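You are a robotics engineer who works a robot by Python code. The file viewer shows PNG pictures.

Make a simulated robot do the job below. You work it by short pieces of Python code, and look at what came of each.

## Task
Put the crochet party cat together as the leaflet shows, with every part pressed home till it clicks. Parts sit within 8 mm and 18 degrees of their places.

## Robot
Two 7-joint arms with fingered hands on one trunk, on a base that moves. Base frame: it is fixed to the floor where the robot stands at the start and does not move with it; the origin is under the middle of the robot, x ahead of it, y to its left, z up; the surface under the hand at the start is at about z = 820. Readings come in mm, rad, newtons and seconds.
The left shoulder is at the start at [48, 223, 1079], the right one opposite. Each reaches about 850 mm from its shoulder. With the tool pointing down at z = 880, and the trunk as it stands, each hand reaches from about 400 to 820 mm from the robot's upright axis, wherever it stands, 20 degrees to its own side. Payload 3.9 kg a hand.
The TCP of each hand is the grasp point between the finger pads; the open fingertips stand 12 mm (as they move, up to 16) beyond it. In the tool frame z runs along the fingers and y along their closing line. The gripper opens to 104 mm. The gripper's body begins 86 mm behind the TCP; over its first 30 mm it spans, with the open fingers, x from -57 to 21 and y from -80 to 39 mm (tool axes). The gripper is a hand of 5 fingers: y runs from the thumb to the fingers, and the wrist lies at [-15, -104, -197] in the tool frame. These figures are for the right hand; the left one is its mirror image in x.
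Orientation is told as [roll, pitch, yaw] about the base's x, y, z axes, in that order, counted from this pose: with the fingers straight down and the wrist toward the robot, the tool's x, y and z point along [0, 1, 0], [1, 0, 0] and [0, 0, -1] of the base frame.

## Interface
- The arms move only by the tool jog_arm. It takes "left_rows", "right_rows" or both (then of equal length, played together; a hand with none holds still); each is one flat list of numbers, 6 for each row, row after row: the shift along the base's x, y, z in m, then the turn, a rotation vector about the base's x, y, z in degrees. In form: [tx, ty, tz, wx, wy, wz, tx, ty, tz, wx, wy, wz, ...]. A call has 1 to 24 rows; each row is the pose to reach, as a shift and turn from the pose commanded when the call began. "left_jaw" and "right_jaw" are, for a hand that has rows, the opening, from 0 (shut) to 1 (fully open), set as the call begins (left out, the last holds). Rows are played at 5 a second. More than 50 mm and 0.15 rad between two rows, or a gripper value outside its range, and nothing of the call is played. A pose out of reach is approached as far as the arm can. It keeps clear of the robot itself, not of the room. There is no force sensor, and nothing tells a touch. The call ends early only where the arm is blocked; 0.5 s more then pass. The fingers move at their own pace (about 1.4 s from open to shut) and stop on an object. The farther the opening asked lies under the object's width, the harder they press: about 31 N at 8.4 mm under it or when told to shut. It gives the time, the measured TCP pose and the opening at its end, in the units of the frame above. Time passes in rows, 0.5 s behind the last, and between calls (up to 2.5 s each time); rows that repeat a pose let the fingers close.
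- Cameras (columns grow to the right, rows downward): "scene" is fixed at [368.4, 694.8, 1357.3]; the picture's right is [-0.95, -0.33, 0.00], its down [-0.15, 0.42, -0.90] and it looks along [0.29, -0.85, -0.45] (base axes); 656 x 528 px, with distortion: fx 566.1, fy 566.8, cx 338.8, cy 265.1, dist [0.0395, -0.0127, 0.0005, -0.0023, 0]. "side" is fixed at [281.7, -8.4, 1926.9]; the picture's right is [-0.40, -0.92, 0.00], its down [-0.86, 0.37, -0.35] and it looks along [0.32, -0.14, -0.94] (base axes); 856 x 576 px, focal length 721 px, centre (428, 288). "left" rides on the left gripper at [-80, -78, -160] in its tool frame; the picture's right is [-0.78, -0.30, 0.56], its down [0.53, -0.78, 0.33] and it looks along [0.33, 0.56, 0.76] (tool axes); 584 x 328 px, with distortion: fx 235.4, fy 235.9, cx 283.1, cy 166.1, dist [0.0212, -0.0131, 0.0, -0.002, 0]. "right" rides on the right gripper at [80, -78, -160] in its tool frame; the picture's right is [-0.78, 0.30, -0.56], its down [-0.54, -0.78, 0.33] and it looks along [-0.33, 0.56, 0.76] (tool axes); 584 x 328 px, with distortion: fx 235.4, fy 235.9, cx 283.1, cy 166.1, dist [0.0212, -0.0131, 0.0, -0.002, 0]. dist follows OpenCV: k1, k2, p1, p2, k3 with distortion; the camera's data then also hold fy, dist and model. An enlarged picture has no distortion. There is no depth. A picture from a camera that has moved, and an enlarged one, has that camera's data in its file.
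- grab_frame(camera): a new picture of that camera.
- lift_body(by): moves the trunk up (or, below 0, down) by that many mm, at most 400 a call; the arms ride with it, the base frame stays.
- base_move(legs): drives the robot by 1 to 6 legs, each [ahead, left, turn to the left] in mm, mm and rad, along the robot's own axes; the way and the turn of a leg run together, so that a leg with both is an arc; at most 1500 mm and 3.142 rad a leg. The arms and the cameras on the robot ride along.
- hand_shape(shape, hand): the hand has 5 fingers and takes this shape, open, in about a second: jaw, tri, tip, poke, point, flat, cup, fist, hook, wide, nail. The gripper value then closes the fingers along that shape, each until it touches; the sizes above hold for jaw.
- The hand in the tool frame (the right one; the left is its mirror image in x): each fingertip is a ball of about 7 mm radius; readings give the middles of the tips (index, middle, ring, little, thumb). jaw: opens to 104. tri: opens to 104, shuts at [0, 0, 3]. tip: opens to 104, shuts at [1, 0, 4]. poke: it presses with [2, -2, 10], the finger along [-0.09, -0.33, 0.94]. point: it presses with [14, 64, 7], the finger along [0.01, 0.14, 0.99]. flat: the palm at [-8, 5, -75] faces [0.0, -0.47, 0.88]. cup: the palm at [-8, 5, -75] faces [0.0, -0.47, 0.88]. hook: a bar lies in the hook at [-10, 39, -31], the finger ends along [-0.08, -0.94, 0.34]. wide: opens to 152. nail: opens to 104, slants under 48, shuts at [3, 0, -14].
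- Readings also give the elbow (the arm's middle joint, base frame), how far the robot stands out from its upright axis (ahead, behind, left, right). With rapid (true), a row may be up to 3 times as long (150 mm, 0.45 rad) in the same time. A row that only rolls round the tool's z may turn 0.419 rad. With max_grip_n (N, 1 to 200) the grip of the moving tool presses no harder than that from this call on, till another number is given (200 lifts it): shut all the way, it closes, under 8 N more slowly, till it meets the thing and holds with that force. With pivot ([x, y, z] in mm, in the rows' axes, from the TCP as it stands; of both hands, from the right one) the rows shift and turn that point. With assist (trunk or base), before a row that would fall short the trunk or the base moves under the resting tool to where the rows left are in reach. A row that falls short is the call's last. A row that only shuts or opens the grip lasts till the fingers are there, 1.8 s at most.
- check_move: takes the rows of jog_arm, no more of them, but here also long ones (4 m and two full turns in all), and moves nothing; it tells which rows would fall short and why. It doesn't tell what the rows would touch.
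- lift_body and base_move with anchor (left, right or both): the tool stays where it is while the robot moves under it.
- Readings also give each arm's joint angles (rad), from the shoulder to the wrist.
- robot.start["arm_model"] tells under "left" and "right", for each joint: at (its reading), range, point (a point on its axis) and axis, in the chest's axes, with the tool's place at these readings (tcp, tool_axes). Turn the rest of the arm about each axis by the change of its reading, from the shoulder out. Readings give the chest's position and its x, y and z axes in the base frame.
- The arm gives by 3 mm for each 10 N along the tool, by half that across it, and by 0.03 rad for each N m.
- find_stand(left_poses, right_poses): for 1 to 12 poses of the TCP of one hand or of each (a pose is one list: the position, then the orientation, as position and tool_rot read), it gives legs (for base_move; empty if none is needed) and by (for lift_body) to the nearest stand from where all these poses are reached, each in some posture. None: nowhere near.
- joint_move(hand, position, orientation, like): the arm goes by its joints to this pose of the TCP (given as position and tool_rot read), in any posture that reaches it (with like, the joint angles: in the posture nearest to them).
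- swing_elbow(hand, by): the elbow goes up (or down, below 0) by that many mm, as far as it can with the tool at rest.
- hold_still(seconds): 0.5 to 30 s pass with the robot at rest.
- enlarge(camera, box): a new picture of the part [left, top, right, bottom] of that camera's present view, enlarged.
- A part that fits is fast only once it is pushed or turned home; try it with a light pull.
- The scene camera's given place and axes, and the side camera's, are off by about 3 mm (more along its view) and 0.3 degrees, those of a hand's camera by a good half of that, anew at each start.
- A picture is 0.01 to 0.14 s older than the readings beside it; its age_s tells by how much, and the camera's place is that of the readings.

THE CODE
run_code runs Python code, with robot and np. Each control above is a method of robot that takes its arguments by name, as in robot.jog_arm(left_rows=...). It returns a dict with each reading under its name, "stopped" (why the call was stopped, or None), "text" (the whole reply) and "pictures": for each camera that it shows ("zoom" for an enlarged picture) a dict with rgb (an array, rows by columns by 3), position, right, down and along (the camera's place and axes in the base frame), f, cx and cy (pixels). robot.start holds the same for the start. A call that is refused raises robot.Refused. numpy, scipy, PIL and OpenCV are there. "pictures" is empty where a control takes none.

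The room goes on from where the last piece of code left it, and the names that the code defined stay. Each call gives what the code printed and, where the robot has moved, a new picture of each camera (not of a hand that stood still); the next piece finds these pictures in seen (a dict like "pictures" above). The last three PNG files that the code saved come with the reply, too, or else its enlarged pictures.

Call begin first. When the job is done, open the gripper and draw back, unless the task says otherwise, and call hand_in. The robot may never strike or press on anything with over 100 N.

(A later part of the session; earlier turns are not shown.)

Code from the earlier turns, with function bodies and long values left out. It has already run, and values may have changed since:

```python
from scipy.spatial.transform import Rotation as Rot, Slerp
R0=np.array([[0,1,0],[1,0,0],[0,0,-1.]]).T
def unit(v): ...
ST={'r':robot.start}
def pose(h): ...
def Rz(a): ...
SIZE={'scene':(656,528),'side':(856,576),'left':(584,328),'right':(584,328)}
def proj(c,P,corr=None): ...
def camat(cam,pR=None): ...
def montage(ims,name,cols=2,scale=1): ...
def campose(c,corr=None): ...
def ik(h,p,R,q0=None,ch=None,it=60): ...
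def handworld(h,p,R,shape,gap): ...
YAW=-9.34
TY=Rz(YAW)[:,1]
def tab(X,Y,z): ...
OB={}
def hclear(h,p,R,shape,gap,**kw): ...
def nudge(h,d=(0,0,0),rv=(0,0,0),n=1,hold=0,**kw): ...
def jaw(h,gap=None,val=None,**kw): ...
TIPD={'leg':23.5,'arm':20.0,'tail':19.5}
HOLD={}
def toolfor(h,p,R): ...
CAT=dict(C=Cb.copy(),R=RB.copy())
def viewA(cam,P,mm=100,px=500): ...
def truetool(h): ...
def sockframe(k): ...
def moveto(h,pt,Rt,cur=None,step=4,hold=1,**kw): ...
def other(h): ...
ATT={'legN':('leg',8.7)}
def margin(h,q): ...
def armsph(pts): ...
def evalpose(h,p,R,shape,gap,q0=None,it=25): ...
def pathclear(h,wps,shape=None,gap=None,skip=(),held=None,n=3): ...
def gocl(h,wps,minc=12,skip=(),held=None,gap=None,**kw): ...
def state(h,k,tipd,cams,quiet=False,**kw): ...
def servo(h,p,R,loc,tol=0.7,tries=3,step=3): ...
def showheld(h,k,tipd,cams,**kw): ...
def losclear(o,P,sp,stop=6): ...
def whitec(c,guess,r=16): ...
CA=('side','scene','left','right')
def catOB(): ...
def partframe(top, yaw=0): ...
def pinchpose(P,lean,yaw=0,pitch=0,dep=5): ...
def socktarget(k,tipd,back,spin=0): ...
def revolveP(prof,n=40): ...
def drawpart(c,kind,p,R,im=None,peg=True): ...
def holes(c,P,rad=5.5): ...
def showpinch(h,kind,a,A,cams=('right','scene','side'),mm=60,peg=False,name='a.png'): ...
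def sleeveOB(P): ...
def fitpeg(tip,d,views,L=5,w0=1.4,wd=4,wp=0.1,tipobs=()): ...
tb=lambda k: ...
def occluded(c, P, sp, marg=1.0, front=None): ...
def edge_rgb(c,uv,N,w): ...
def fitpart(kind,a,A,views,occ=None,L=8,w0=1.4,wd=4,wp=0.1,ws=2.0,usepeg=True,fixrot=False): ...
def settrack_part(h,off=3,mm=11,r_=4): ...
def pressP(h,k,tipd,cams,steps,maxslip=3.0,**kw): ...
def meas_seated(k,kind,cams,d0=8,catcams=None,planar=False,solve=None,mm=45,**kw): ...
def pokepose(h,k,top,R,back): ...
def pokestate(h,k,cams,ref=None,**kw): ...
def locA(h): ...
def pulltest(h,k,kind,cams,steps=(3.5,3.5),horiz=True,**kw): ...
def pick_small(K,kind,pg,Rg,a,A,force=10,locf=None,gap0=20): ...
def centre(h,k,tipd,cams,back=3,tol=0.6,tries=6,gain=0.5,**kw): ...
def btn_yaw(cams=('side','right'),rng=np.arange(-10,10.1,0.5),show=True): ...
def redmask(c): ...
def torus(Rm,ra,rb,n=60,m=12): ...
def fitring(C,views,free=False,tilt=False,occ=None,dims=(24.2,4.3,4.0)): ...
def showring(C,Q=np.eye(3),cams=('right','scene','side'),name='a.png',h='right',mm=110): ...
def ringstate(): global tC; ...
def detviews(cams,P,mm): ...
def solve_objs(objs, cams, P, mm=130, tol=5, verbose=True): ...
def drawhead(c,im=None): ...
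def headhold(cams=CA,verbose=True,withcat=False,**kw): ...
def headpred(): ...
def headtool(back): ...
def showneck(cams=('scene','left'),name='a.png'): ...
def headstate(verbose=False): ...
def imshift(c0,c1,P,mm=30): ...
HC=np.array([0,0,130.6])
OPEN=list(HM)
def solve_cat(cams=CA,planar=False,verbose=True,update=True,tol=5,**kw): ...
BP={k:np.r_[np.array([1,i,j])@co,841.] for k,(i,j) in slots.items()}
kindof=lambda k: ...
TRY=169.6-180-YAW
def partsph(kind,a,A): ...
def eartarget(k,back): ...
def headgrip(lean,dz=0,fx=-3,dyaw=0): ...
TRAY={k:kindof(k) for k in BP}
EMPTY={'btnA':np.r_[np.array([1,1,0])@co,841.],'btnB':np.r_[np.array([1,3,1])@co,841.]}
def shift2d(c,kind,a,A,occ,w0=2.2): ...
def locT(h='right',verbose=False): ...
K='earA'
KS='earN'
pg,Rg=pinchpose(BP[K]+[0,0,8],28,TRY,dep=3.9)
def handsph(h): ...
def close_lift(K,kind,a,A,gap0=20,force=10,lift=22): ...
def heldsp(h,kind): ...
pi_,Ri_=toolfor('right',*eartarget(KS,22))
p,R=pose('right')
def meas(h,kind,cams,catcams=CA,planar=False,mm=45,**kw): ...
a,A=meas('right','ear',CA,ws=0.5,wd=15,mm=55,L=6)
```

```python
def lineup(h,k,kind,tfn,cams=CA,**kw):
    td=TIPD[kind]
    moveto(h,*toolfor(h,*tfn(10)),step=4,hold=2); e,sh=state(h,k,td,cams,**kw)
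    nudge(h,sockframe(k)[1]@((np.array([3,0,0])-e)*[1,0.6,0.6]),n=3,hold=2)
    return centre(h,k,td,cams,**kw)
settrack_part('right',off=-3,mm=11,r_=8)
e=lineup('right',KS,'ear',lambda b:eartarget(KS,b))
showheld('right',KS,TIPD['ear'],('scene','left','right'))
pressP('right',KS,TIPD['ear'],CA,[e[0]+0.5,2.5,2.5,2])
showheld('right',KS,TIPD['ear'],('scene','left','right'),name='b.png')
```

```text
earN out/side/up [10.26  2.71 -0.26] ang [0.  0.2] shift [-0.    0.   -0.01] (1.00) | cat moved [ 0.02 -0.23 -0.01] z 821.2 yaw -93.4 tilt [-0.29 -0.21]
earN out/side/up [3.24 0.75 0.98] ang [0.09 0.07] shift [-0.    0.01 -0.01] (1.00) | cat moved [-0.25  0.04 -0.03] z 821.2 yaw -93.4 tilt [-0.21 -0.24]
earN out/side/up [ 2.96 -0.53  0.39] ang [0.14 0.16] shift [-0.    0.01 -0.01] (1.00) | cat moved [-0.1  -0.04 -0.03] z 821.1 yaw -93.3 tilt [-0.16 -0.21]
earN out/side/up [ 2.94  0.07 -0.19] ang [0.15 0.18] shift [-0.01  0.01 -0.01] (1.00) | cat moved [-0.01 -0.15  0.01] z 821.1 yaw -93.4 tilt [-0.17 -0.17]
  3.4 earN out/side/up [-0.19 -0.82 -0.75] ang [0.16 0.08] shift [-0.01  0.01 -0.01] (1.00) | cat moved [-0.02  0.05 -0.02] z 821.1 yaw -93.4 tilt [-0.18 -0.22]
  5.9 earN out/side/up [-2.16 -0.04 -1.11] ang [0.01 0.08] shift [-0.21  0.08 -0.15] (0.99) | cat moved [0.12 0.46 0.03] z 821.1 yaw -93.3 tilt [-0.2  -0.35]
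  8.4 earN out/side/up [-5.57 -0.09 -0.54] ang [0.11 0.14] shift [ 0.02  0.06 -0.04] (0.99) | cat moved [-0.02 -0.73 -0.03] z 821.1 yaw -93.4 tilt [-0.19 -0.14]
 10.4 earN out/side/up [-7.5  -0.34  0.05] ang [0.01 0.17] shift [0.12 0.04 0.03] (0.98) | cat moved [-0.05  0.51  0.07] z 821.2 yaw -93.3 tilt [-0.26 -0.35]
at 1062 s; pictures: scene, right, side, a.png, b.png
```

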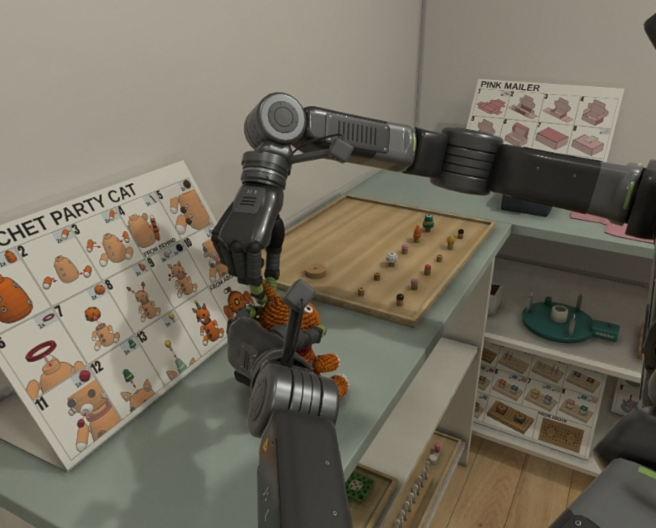

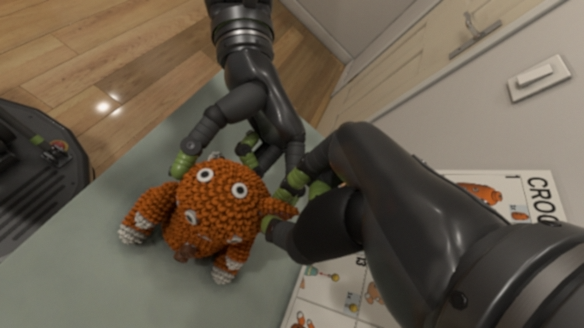

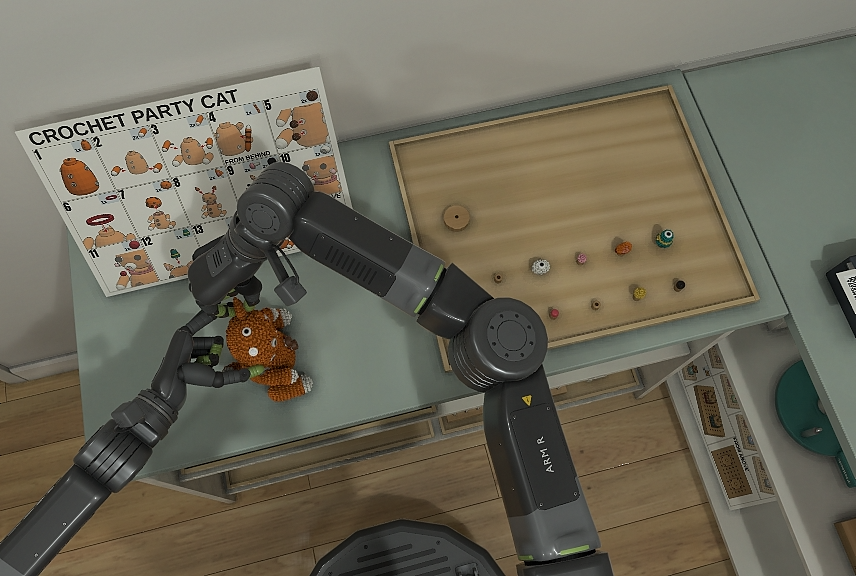

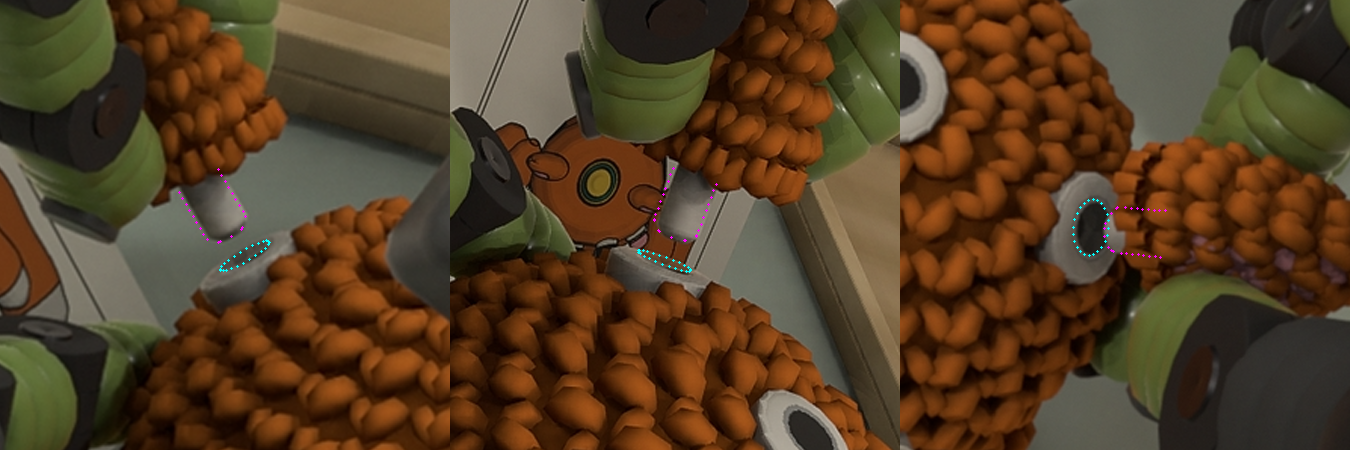

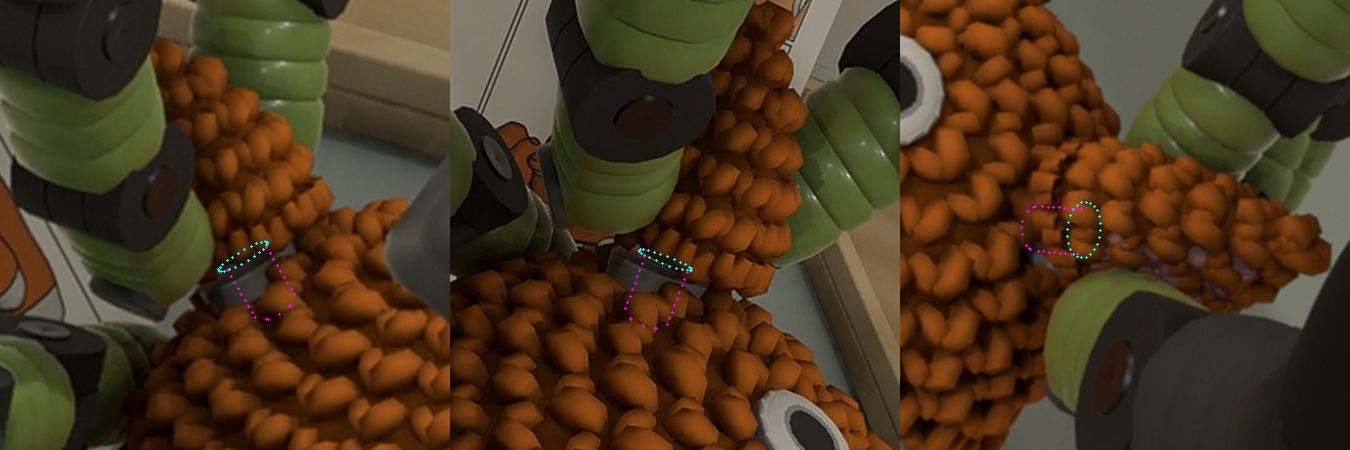

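```python
def pressG(h,k,kind,steps,cams=CA,maxslip=3.0,**kw):
    tot=0; n=sockframe(k)[1][:,0]; c0=CAT['C']+CAT['R']@HC; out=[]
    for st in steps:
        nudge(h,-n*st,n=max(1,int(abs(st)/1.5)),hold=2); tot+=st
        e,sh=state(h,k,TIPD[kind],cams,quiet=True,**kw); f=ST['r'][h+'_fingertips']
        print(f'{tot:5.1f} {k} e {e} slip {sh} head along n {(CAT["C"]+CAT["R"]@HC-c0)@n:.2f} gap {ST["r"][h+"_finger_gap"]} tips {f[0][1]-f[4][1]-14:.1f}'); out.append(e[0])
        if np.linalg.norm(sh)>maxslip: print('slip'); break
    return tot
OPEN.remove(KS)
tot=pressG('right',KS,'ear',[1.5,1.5,1.5,1.5,1.5])
pressG('right',KS,'ear',[-(tot-1.5),-2,-2])
showheld('right',KS,TIPD['ear'],('scene','left','right'))
```

```text
1.5 earN e [-8.51  0.04 -0.12] slip [ 0.09 -0.06  0.08] head along n 0.02 gap 11.4 tips 9.4
  3.0 earN e [-9.76  0.12 -0.54] slip [-0.33 -0.08 -0.09] head along n -0.02 gap 11.4 tips 9.4
  4.5 earN e [-9.31 -0.01 -0.91] slip [-0.73 -0.12 -0.24] head along n -0.10 gap 11.4 tips 9.4
  6.0 earN e [-9.08 -0.1  -0.81] slip [-0.88 -0.2  -0.24] head along n -0.05 gap 11.4 tips 9.4
  7.5 earN e [-9.15  0.08 -1.  ] slip [-1.19 -0.05 -0.48] head along n -0.10 gap 11.5 tips 9.4
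 -6.0 earN e [-8.91 -0.14 -0.53] slip [-0.19 -0.51  0.29] head along n 0.15 gap 10.0 tips 10.4
 -8.0 earN e [-8.58 -0.46 -0.19] slip [ 0.28 -0.65  0.59] head along n 0.25 gap 10.1 tips 10.8
-10.0 earN e [-8.33 -0.69  0.51] slip [ 0.9  -0.55  0.8 ] head along n 1.25 gap 9.6 tips 9.3
at 1069 s; pictures: scene, side, a.png
```

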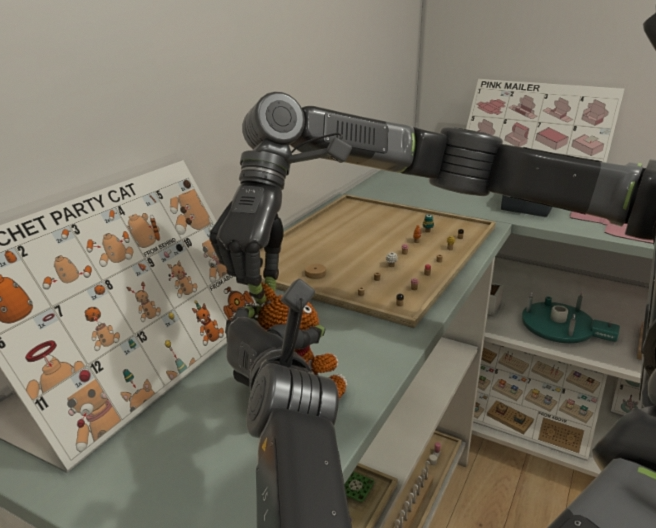

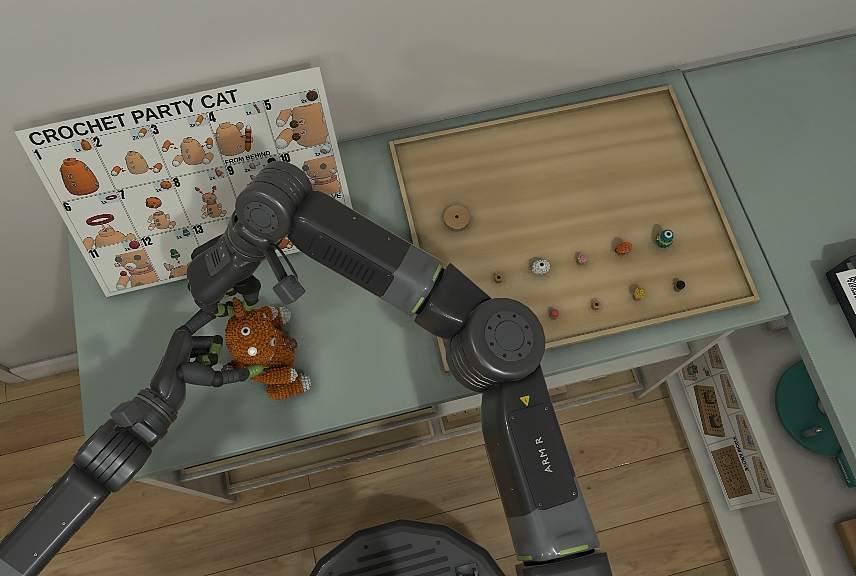

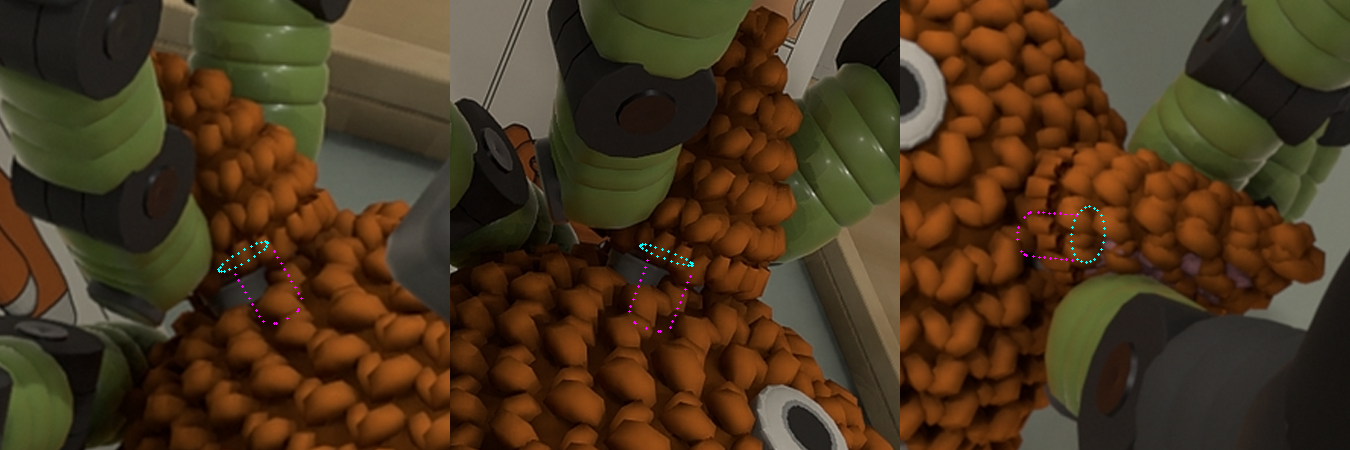

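```python
n=sockframe(KS)[1][:,0]
nudge('right',-n*4,n=3,hold=2)
jaw('right',gap=18); jaw('right',gap=27)
nudge('right',n*36,n=8)
solve_cat(CA)
def attach(k,kind,a,A):
    ATT[k]=('sph',partsph(kind,CAT['R'].T@(a-CAT['C']),CAT['R'].T@A).tolist()); catOB()
attach(KS,'ear',*eartarget(KS,-9.2))
p,R=pose('right')
K='earB'; KS='earY'
pg,Rg=pinchpose(BP[K]+[0,0,8],10,TRY,dep=3.9); a,A=partframe(BP[K],TRY)
print(hclear('right',pg,Rg,'tip',36),evalpose('right',pg,Rg,'tip',30)[:3])
gocl('right',[(p+[0,0,15]-TY*70,R),(tab(620,-40,1020),Rz(YAW+30)@R0),(pg+[0,0,130],Rg)],step=20,astep=0.1,minc=3)
jaw('right',gap=36)
gocl('right',[(pg+[0,0,30],Rg)],step=20,minc=8)
locT('right',True)
servo('right',pg+[0,0,12],Rg,locT,step=5,tol=1.0)
servo('right',pg,Rg,locT,step=3,tol=0.6)
locT('right',True); showpinch('right','ear',a,A,cams=('right','scene','side'),mm=80)
solve_cat(CA)
vv=[viewA(c,sockframe('earN')[0]+[0,0,8],70,450) for c in ('side','scene','left')]
montage([drawpart(c,'ear',*eartarget('earN',-9.2),peg=False) for c in vv],'b.png',3)
```

```text
right gap 15.6 [[0.7, 16.5, 4.4], [-8.6, -3.5, -50.9], [-25.3, -6.3, -58.1], [-35.9, -7.1, -63.8], [-0.2, -15.4, 3.8]]
right gap 24.2 [[-0.3, 20.1, 4.4], [-8.9, -4.2, -47.0], [-25.3, -6.6, -55.0], [-36.0, -8.3, -62.4], [-0.4, -21.6, 3.4]]
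obj 0 [636.95 105.61 821.12] yaw -93.3 tilt [-0.21 -0.11] moved [-3.71 -0.17 -0.54] {'side': ['hat', 'eyeY'], 'scene': ['earY'], 'left': ['hat', 'earY'], 'right': ['hat', 'earY']}
rms 0.03
[(8.5, 'earB', 'ttip'), (14.4, 'tray', 'itip'), (20.9, 'table', 'itip'), (32.3, 'pom', 'ttip')] (array([ 1.34,  1.32, -1.27,  1.53,  1.15, -0.94,  0.28]), np.float64(0.00044944512813743185), np.float64(0.9882011465901763))
clear [(11.1, 'body', 'itip', 0), (42.3, 'other', 'itip', 0), (103.5, 'earB', 'itip', 31)]
right at [ 579.9 -485.9  982.6] err [-0.32 -0.22  0.24] [-0.21  0.27 -0.14] gap 24.2 q [ 1.83  1.31 -1.46  1.51  1.3  -1.22  0.19]
right gap 33.7 [[0.2, 25.2, 3.4], [-8.9, -4.2, -47.0], [-25.3, -6.6, -55.0], [-36.0, -8.3, -62.4], [0.7, -25.5, 3.3]]
clear [(16.6, 'earB', 'ttip', 4), (44.4, 'tray', 'itip', 4), (46.6, 'pom', 'ttip', 4)]
right at [ 576.3 -484.9  882.3] err [ 3.28 -1.22  0.54] [-0.06 -0.46 -0.14] gap 33.7 q [ 1.62  1.34 -1.52  1.56  1.22 -0.98  0.29]
locT ['earB', 'chkA', 'btnB', 'muz'] [-0.99 -0.88  0.38] res/sd [-1.18 -0.69  0.55 -0.26  0.64  3.25  0.13 -0.02]
servo right err(tool) [-0.29 -0.65 -0.61]
servo right err(tool) [-0.3   0.36  0.02]
locT ['earB', 'chkA', 'btnB', 'muz'] [-0.62 -0.31 -0.24] res/sd [-1.76 -0.5   0.35  0.95  0.53  1.11  0.37 -2.06]
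obj 0 [636.53 103.4  821.21] yaw -93.9 tilt [-0.24  0.04] moved [-0.41 -2.21  0.09] {'side': ['hat', 'eyeY'], 'scene': ['earY'], 'left': ['hat', 'earY']}
rms 0.04
at 1090 s; pictures: scene, right, side, a.png, b.png
```

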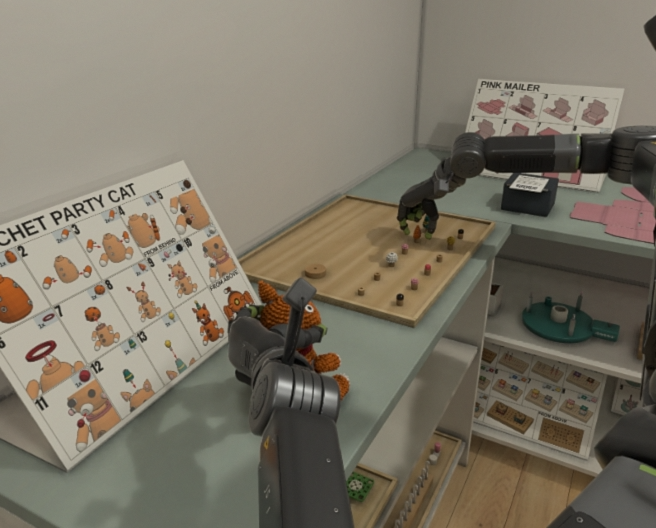

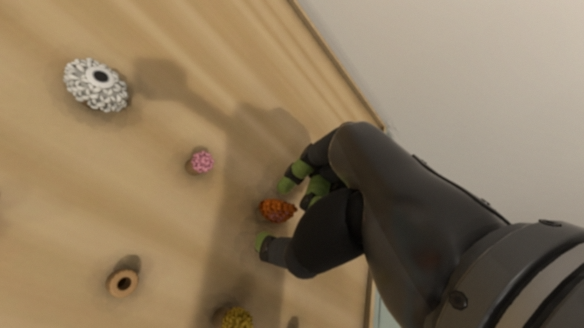

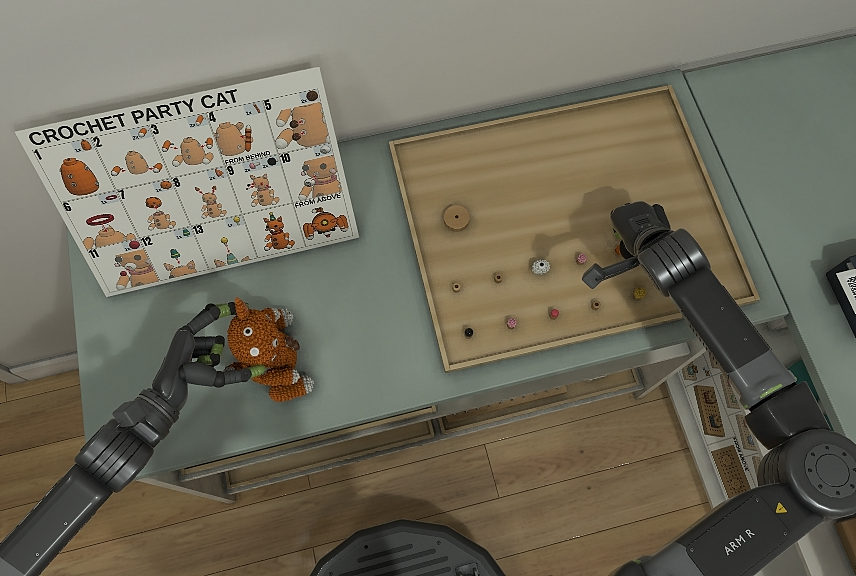

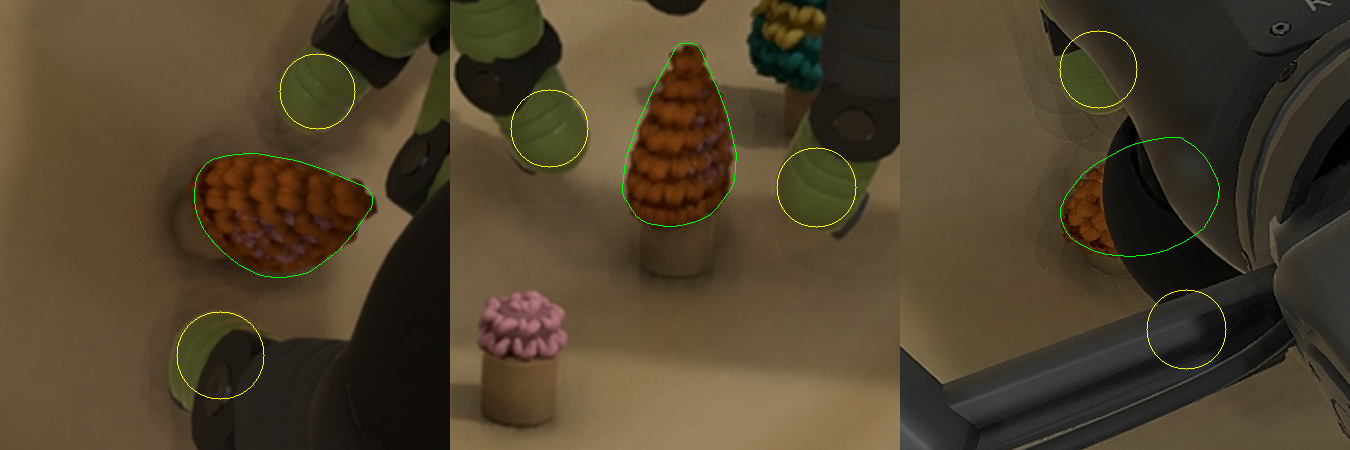

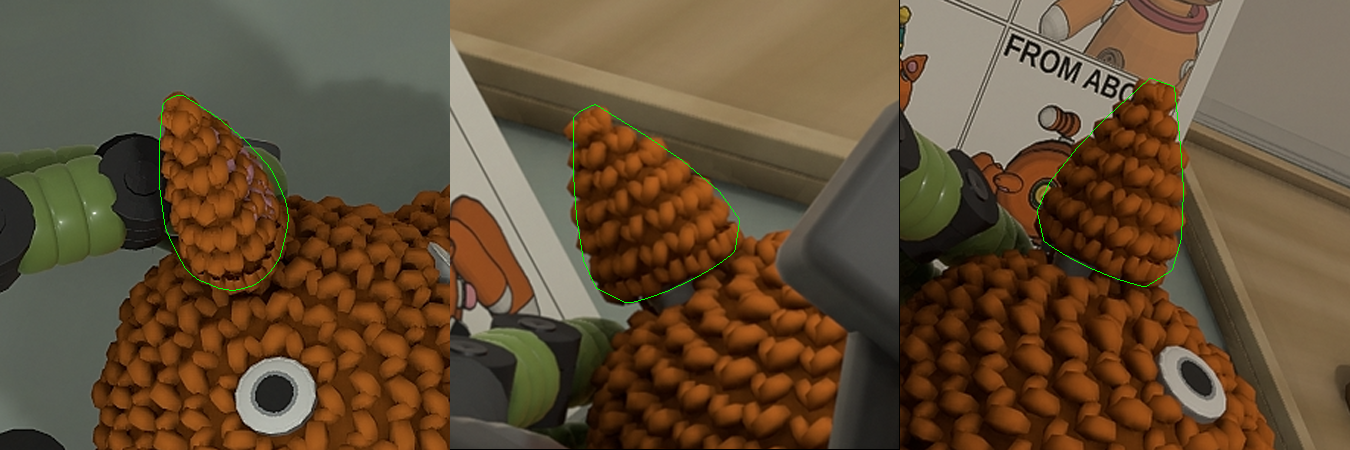

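```python
close_lift(K,'ear',a,A,gap0=22)
pi_,Ri_=toolfor('right',*eartarget(KS,22)); p,R=pose('right')
gocl('right',[(p+[0,0,110],R),(tab(600,-40,1030),Rz(YAW+45)@R0),(pi_+[0,0,15]-TY*60,Ri_),(pi_,Ri_)],held=heldsp('right','ear'),skip=(K,),step=20,astep=0.09)
solve_cat(CA)
a,A=meas('right','ear',CA,ws=0.5,wd=15,mm=55,L=6)
```

```text
right gap 20.6 [[0.9, 16.8, 4.1], [-8.9, -4.2, -47.0], [-25.3, -6.6, -55.0], [-36.0, -8.3, -62.4], [0.0, -18.3, 3.1]]
right gap 12.6 [[1.0, 12.2, 4.3], [-9.3, -2.8, -50.1], [-24.7, -7.0, -58.2], [-36.0, -7.3, -65.4], [0.0, -13.3, 2.9]]
right gap 11.3 [[1.4, 11.5, 4.0], [-8.8, -3.2, -57.0], [-25.3, -5.3, -63.9], [-35.9, -6.4, -70.1], [0.5, -13.7, 1.7]]
[ 0.74 -0.28 10.89] [ 0.17 -0.    0.99]
10.9
clear [(24.9, 'body', 'held', 37), (36.6, 'other', 'held', 37), (44.5, 'tray', 'held', 0)]
right at [ 581.1  106.7 1016.2] err [ 3.52  0.52 -0.53] [0.28 0.23 0.09] gap 9.0 q [ 1.85  0.45 -1.44  2.07  1.13 -0.99 -0.09]
obj 0 [636.46 103.6  821.25] yaw -93.4 tilt [-0.22  0.46] moved [-0.07  0.2   0.04] {'side': ['hat'], 'scene': ['earY'], 'left': ['hat', 'earY'], 'right': ['chkY']}
rms 0.05
tip(tool) [ 5.18 -0.35 20.53] moved [ 2.86 -0.02  0.48] turn [ 0.46  4.71 -0.06] origin [ 2.85 -0.23 11.53] dir [ 0.25 -0.01  0.97]
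at 1105 s; pictures: scene, right, side, b.png, fit.png
```

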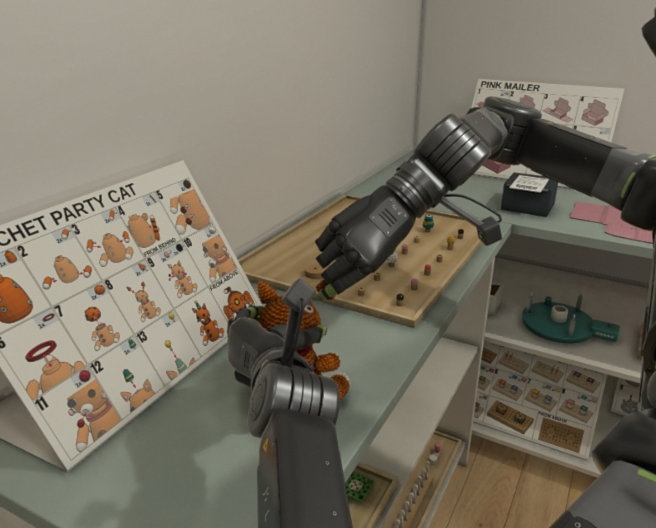

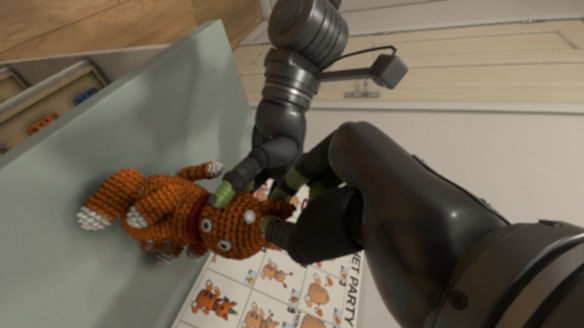

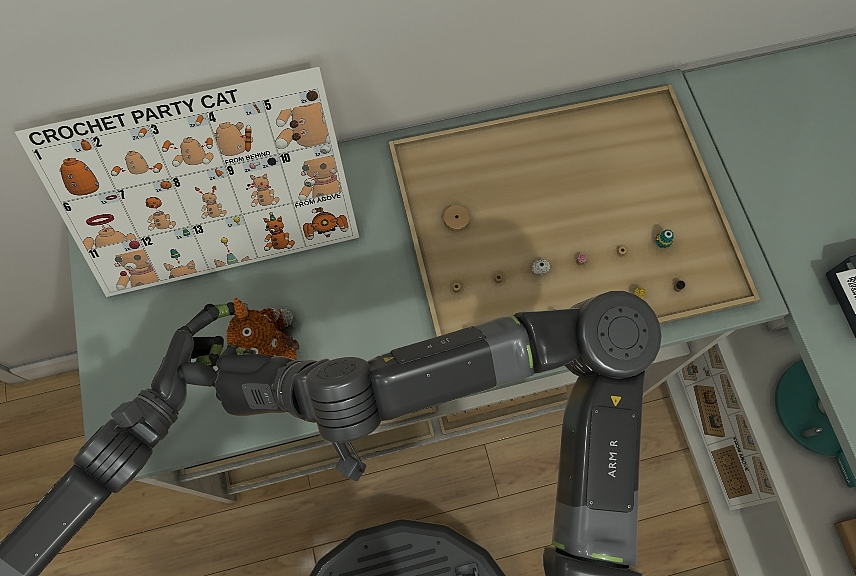

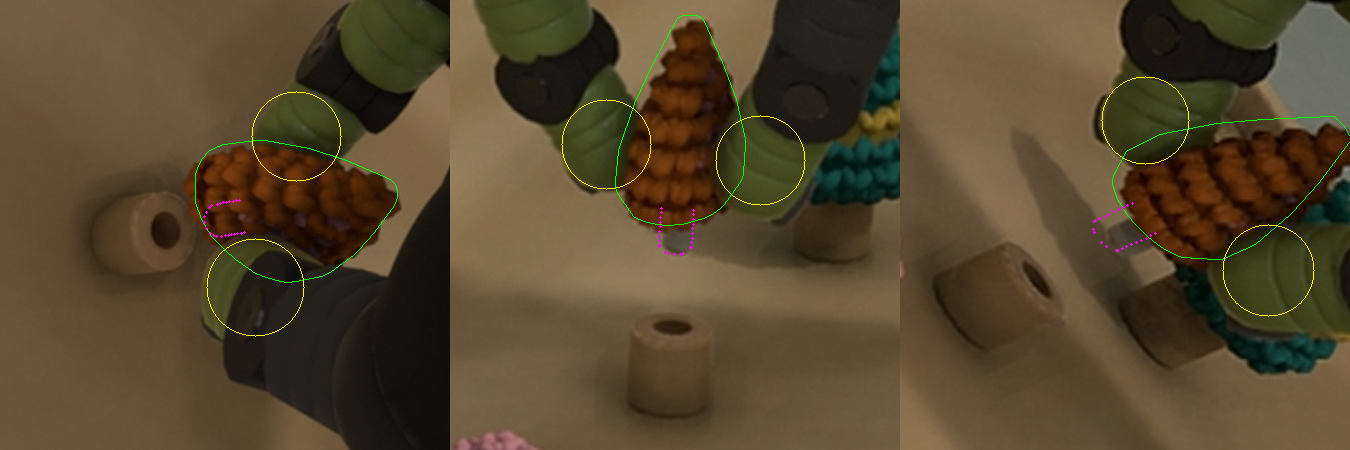

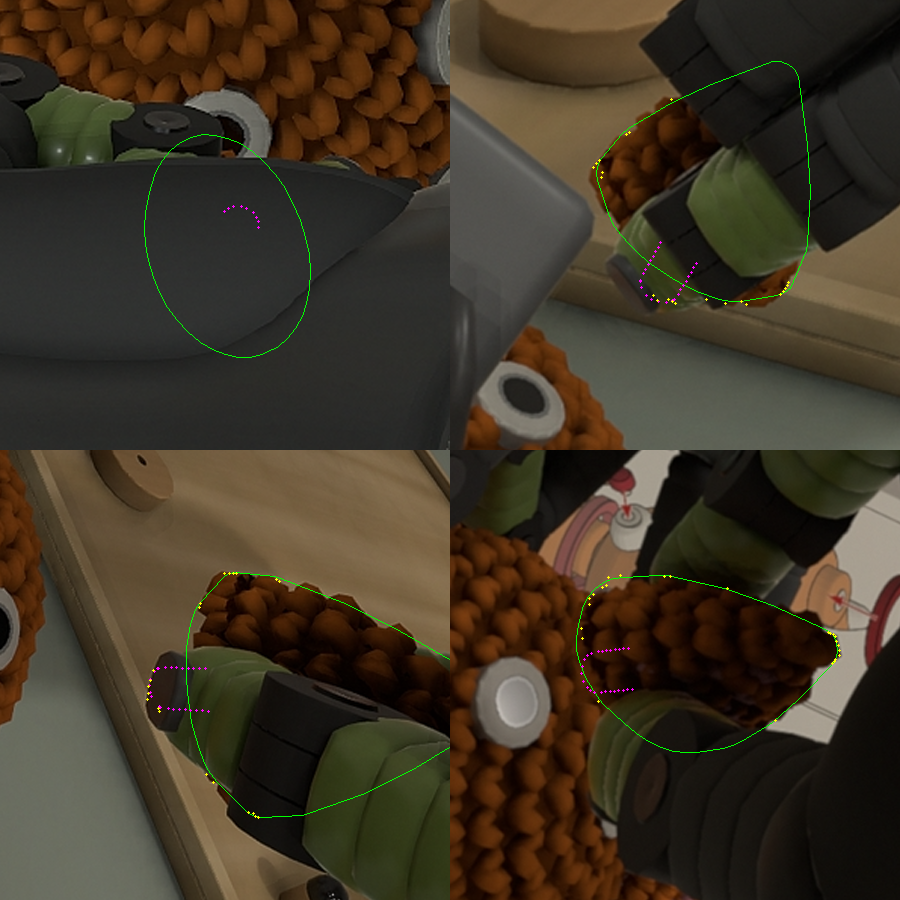

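```python
import inspect
p,R=truetool('right'); t,Q=HOLD['right']; a=p+R@t
print(p,R,a)
ims=[viewA(c,a,70,450)['rgb'] for c in CA]
montage(ims,'v.png',2)
```

```text
[ 580.12  106.93 1016.93] [[-0.75  0.07  0.66]
 [ 0.05  1.   -0.04]
 [-0.66  0.   -0.75]] [ 585.57  106.34 1006.39]
at 1105 s; pictures: v.png
```

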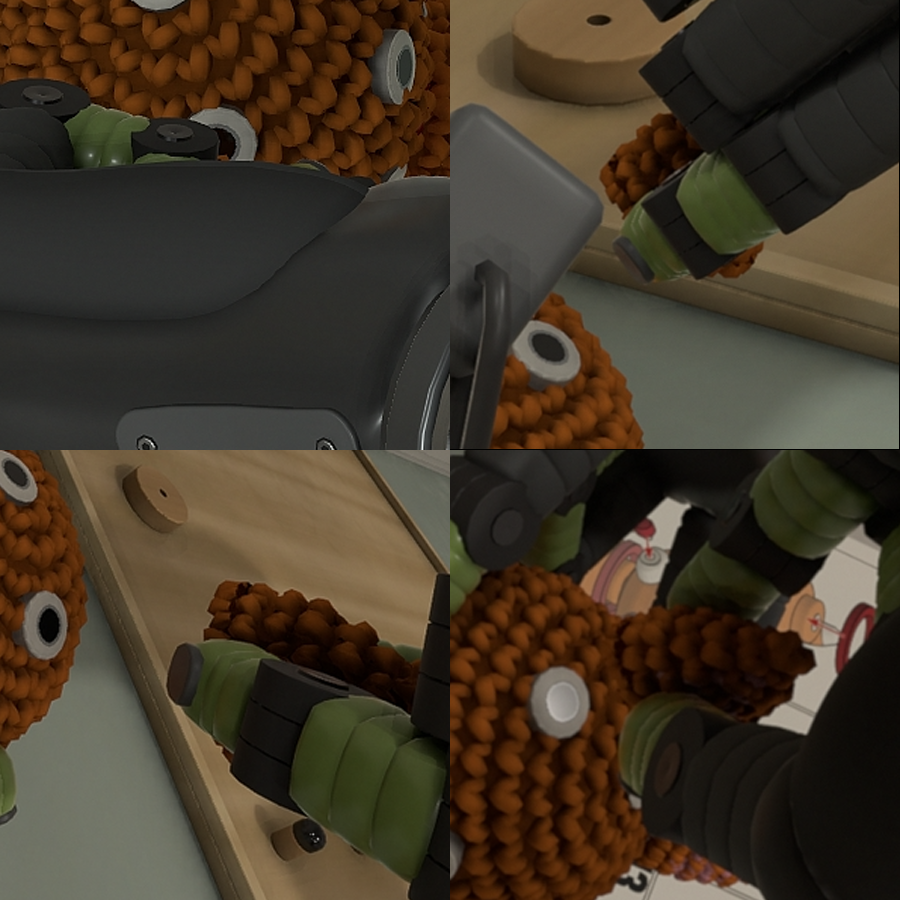

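```python
print(truetool('left'), camat('left')['position'])
print(ST['r']['right_joint angles'],ST['r']['left_joint angles'])
```

```text
(array([636.18, 111.8 , 953.93]), array([[ 0.02,  1.  , -0.06],
       [ 0.31, -0.06, -0.95],
       [-0.95,  0.  , -0.31]])) [ 565.03  244.31 1077.78]
[1.852, 0.447, -1.44, 2.068, 1.126, -0.995, -0.091] [1.033, 1.047, -1.077, 2.087, 0.829, -0.351, 1.81]
at 1105 s; pictures: none, as the robot has not moved
```

```python
HOLD0_earB=(np.array([0.74,-0.28,10.89]),HOLD['right'][1].copy())
t,Q=HOLD['right']
d0=unit(np.array([0.17,0,0.99])); Q0=Rot.from_rotvec(np.cross(Q[:,1],d0)).as_matrix()@Q
HOLD['right']=(np.array([0.74,-0.28,10.89]),Q0); t,Q=HOLD['right']
def pegvis(h,kind,p,R,cams):
    t,Q=HOLD[h]; sp,lab=handworld(h,p,R,ST['r'][h+'_shape'],ST['r'][h+'_finger_gap']); 
    o_='left' if h=='right' else 'right'
    q,e,ea,pts=ik(h,p,R,ST['r'][h+'_joint angles'],it=12)
    keep=np.array([l!='cam' for l in lab])
    out={}
    for cam in cams:
        cc=camat(cam,(p,R)) if cam==h else camat(cam); o,Rc=campose(cc)
        own=sp[keep] if cam==h else np.vstack([sp,armsph(pts)])
        occ=np.vstack([own,handsph(o_) if cam==o_ else other(h),OB['body'],partsph(kind,p+R@t,R@Q)])
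        P=p+R@(t+Q[:,1]*(TIPD[kind]-2)); uv=proj(cc,P); W_,H_=SIZE[cam]
        inside=((P-o)@Rc)[2]>50 and 30<uv[0]<W_-30 and 30<uv[1]<H_-30
        out[cam]=(round(losclear(o,P,occ,stop=0),1) if inside else -99, unit(o-P))
    return out,e+ea,margin(h,q)
pc,Rc_=pose('right')
rng=np.random.default_rng(1); res=[]
for i in range(250):
    p=pc+np.array([rng.uniform(-40,30),rng.uniform(-70,10),rng.uniform(10,70)]); R=Rot.from_rotvec(np.radians(rng.uniform(-50,50,3))).as_matrix()@Rc_
    v,e,m=pegvis('right','ear',p,R,('scene','left','side'))
    if e>1 or m<0.2: continue
    d=R@Q[:,1]
    s=min(v['scene'][0],v['left'][0]); 
    res.append((s,v['side'][0],p,R,v,m))
res.sort(key=lambda x:-(min(x[0],4)+0.8*min(x[1],4)))
for s,s2,p,R,v,m in res[:10]: print(s,s2,p.round(),np.degrees(Rot.from_matrix(R@Rc_.T).as_rotvec()).round(),{k:x[0] for k,x in v.items()},round(m,2), (R@Q[:,1]).round(2))
print(pegvis('right','ear',pc,Rc_,CA))
```

```text
4.2 0.8 [ 608.   91. 1069.] [ 50. -27.  10.] {'scene': np.float64(4.2), 'left': np.float64(4.2), 'side': np.float64(0.8)} 0.43 [ 0.75  0.61 -0.24]
4.2 0.6 [ 565.   88. 1057.] [ 50. -24.   5.] {'scene': np.float64(4.2), 'left': np.float64(4.2), 'side': np.float64(0.6)} 0.23 [ 0.76  0.57 -0.3 ]
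4.2 0.2 [ 557.   98. 1069.] [ 36. -35.  36.] {'scene': np.float64(4.2), 'left': np.float64(4.2), 'side': np.float64(0.2)} 0.46 [ 0.64  0.74 -0.21]
4.2 0.2 [ 565.  112. 1060.] [40. 42. 40.] {'scene': np.float64(4.2), 'left': np.float64(4.2), 'side': np.float64(0.2)} 0.59 [-0.37  0.64 -0.68]
4.2 0.1 [ 589.  106. 1078.] [ 37. -30.  48.] {'scene': np.float64(4.2), 'left': np.float64(4.2), 'side': np.float64(0.1)} 0.62 [ 0.47  0.85 -0.25]
4.2 -0.0 [ 609.   69. 1044.] [ 35. -38.  23.] {'scene': np.float64(4.2), 'left': np.float64(4.2), 'side': np.float64(-0.0)} 0.51 [ 0.77  0.6  -0.2 ]
4.2 -0.2 [ 572.   51. 1028.] [ 27. -42.  14.] {'scene': np.float64(4.2), 'left': np.float64(4.2), 'side': np.float64(-0.2)} 0.24 [ 0.88  0.42 -0.21]
2.9 0.9 [ 593.   72. 1039.] [ 41. -48. -20.] {'scene': np.float64(2.9), 'left': np.float64(3.6), 'side': np.float64(0.9)} 0.26 [ 0.99  0.06 -0.12]
4.2 -0.6 [ 587.   50. 1036.] [41. 43. 22.] {'scene': np.float64(4.2), 'left': np.float64(4.2), 'side': np.float64(-0.6)} 0.63 [-0.26  0.64 -0.72]
4.2 -0.7 [ 607.   38. 1078.] [46.  4. 47.] {'scene': np.float64(4.2), 'left': np.float64(4.2), 'side': np.float64(-0.7)} 0.61 [ 0.09  0.86 -0.5 ]
({'side': (np.float64(-4.7), array([-0.32, -0.12,  0.94])), 'scene': (np.float64(-5.8), array([-0.31,  0.81,  0.49])), 'left': (np.float64(-0.7), array([-0.16,  0.87,  0.47])), 'right': (np.float64(-3.5), array([-0.87, -0.31,  0.39]))}, np.float64(0.0011850384111910313), np.float64(0.45075470544970075))
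at 1105 s; pictures: none, as the robot has not moved
```

```python
PEAR=(pc.copy(),Rc_.copy())
def toolcam(c,p,R):
    o,Rc=campose(c); d={k:v for k,v in c.items() if k not in('adj','name','pose')}
    Rl=R.T@Rc; d.update(position=R.T@(o-p),right=Rl[:,0],down=Rl[:,1],along=Rl[:,2],name='tool'); return d
pA=np.array([570.,95,1062]); RA=Rot.from_rotvec(np.radians([36,-25,30])).as_matrix()@Rc_
print(pegvis('right','ear',pA,RA,CA))
gocl('right',[(pc+np.array([-12,0,22]),Rc_),(pA,RA)],held=heldsp('right','ear'),minc=8)
solve_cat(CA,verbose=True)
p,R=truetool('right'); t,Q=HOLD['right']; a,A=p+R@t,R@Q
vv=[viewA(c,a,55,450) for c in CA]
montage([drawpart(c,'ear',a,A) for c in vv],'v.png',2)
```

```text
({'side': (np.float64(-1.0), array([-0.32, -0.12,  0.94])), 'scene': (np.float64(4.2), array([-0.31,  0.85,  0.44])), 'left': (np.float64(4.2), array([-0.11,  0.98,  0.14])), 'right': (np.float64(-3.5), array([-0.59, -0.75, -0.31]))}, np.float64(0.017679591410966457), np.float64(0.4576954199356522))
clear [(39.8, 'body', 'held', 0), (48.7, 'other', 'held', 0), (112.6, 'table', 'arm', 9)]
right at [ 571.1   95.4 1062.6] err [-1.1 -0.4 -0.6] [ 0.08 -0.05 -0.18] gap 9.0 q [ 1.89  0.77 -1.88  2.05  1.02  0.39 -0.45]
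obj 0 [637.76 103.42 821.19] yaw -93.1 tilt [-0.44  0.51] moved [ 1.04 -0.06 -0.07] {'side': ['hat'], 'scene': ['earY'], 'left': ['hat', 'earY'], 'right': ['earY']}
rms 0.04
at 1108 s; pictures: scene, right, side, v.png
```

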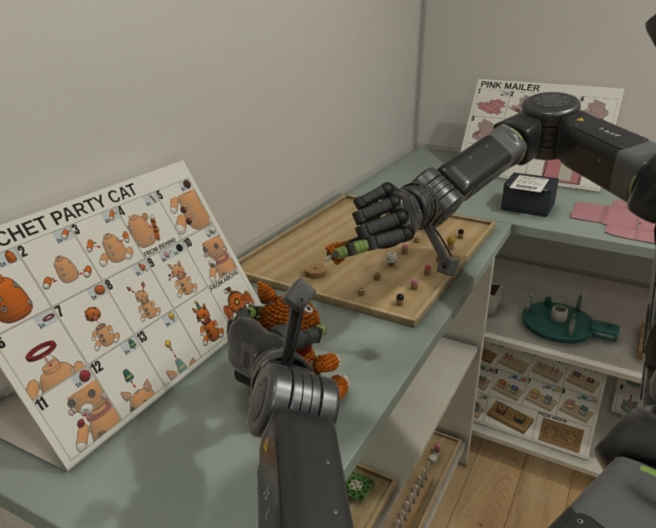

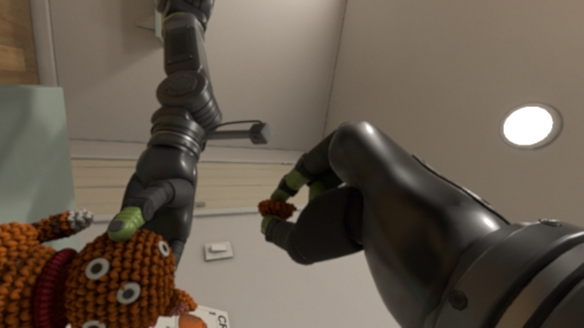

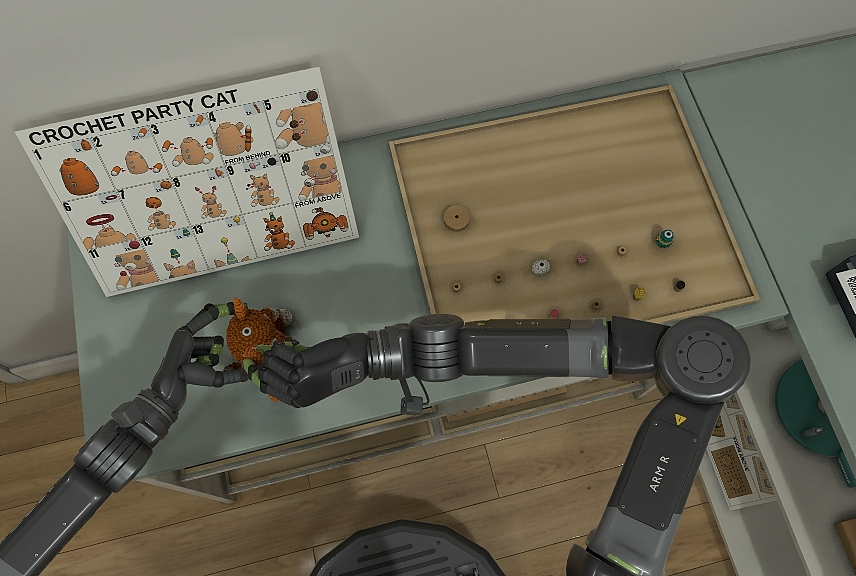

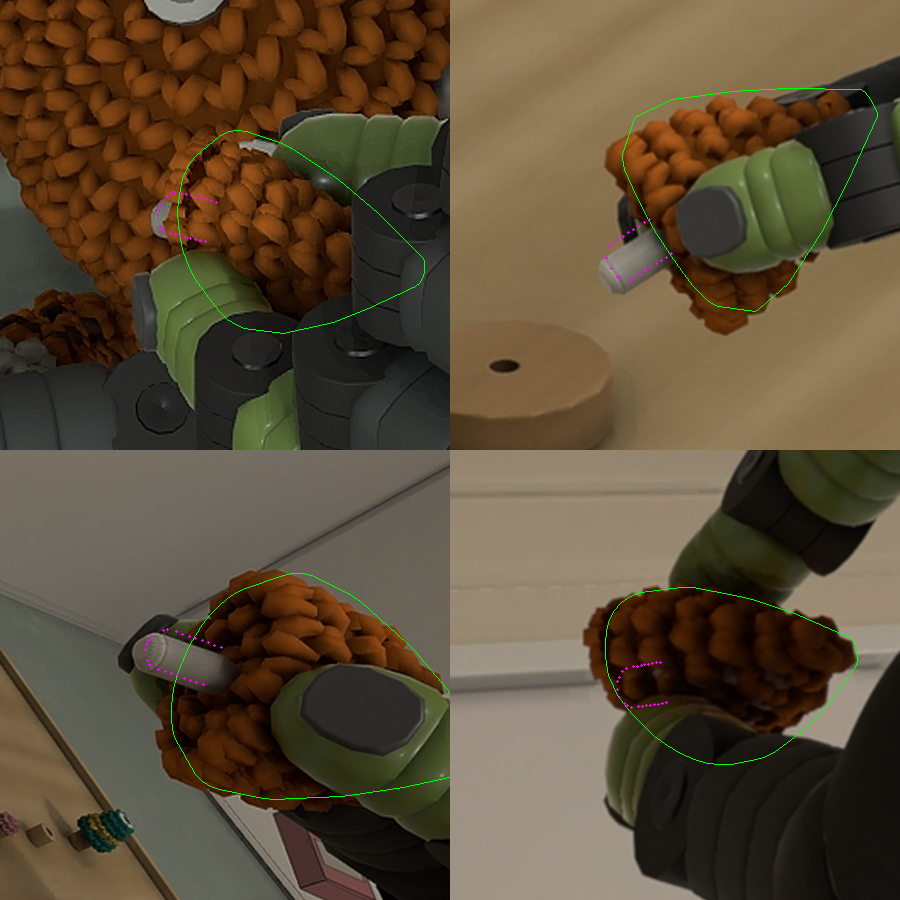

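```python
a,A=meas('right','ear',('scene','left','side'),ws=0.3,wd=8,mm=55,L=7,w0=2.2)
a,A=meas('right','ear',('scene','left','side'),ws=0.3,wd=8,mm=55,L=7)
```

```text
tip(tool) [ 3.44 -0.34 21.26] moved [ 1.13 -0.06  1.2 ] turn [ 5.18 -0.27 -0.89] origin [ 1.92  0.51 12.12] dir [ 0.16 -0.09  0.98]
tip(tool) [ 3.43 -0.41 21.26] moved [-0.01 -0.07  0.  ] turn [ 1.83 -0.09 -0.31] origin [ 1.93  0.74 12.16] dir [ 0.16 -0.12  0.98]
at 1108 s; pictures: fit.png
```

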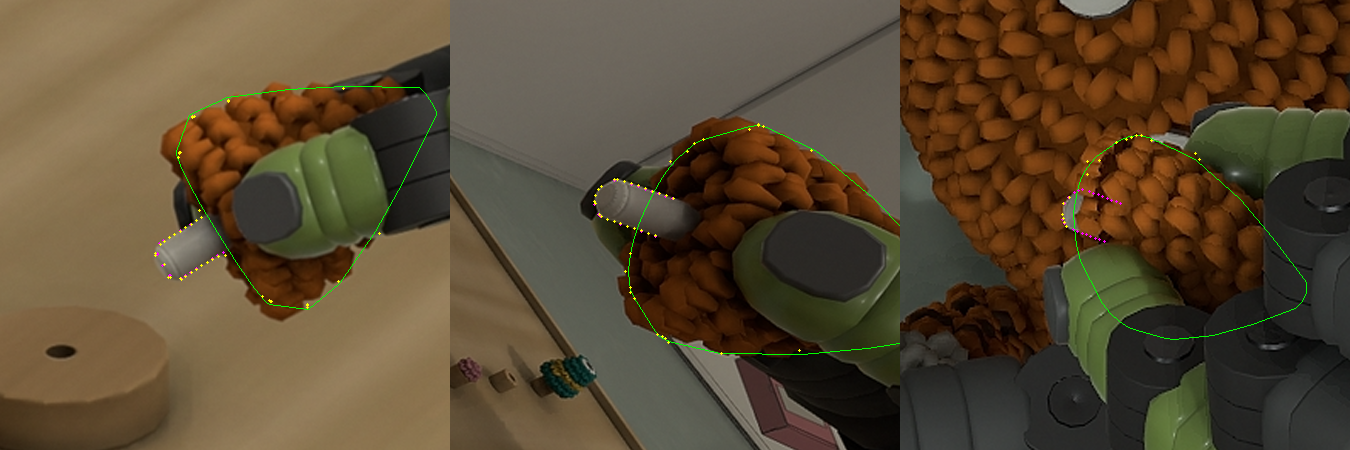

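```python
def toolviews(h,kind,cams,mm=55):
    p,R=truetool(h); t,Q=HOLD[h]; tip=p+R@(t+Q[:,1]*TIPD[kind]); d=R@Q[:,1]
    return [toolcam(viewA(c,tip-d*9,mm,450),p,R) for c in cams]
def handsph_tool(h):
    p,R=pose(h); s=handsph(h); return np.c_[(s[:,:3]-p)@R,s[:,3]]
V1=toolviews('right','ear',('scene','left','side'))
pB=np.array([570.,100,1062]); RB=Rot.from_rotvec(np.radians([38,30,35])).as_matrix()@Rc_
print(pegvis('right','ear',pB,RB,CA))
gocl('right',[(pB,RB)],held=heldsp('right','ear'),minc=8)
solve_cat(CA,verbose=False)
V2=toolviews('right','ear',('scene','left','side'))
t,Q=HOLD['right']
a,A=fitpart('ear',t,Q,V2[:2],occ=handsph_tool('right'),ws=0.3,wd=8,L=7); print('pose2 only',a+A[:,1]*9.3,A[:,1])
a,A=fitpart('ear',t,Q,V1+V2,occ=handsph_tool('right'),ws=0.3,wd=3,L=7); print('joint',a+A[:,1]*9.3,A[:,1])
```

```text
({'side': (np.float64(-1.9), array([-0.31, -0.13,  0.94])), 'scene': (np.float64(4.2), array([-0.29,  0.84,  0.45])), 'left': (np.float64(4.2), array([-0.01,  0.98,  0.21])), 'right': (np.float64(-2.3), array([-0.25, -0.93,  0.27]))}, np.float64(0.046307798086234316), np.float64(0.5964042355637655))
clear [(75.1, 'body', 'ttip', 5), (81.2, 'other', 'held', 6), (156.9, 'table', 'cam', 0)]
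right at [ 570.   101.  1062.3] err [ 0.  -1.  -0.3] [0.12 0.05 0.1 ] gap 8.9 q [ 2.22  0.41 -2.24  1.54  0.58  1.02  1.  ]
pose2 only [ 3.17 -0.28 20.64] [ 0.18 -0.12  0.98]
joint [ 3.27 -0.11 21.01] [ 0.16 -0.03  0.99]
at 1110 s; pictures: scene, right, side, fit.png
```

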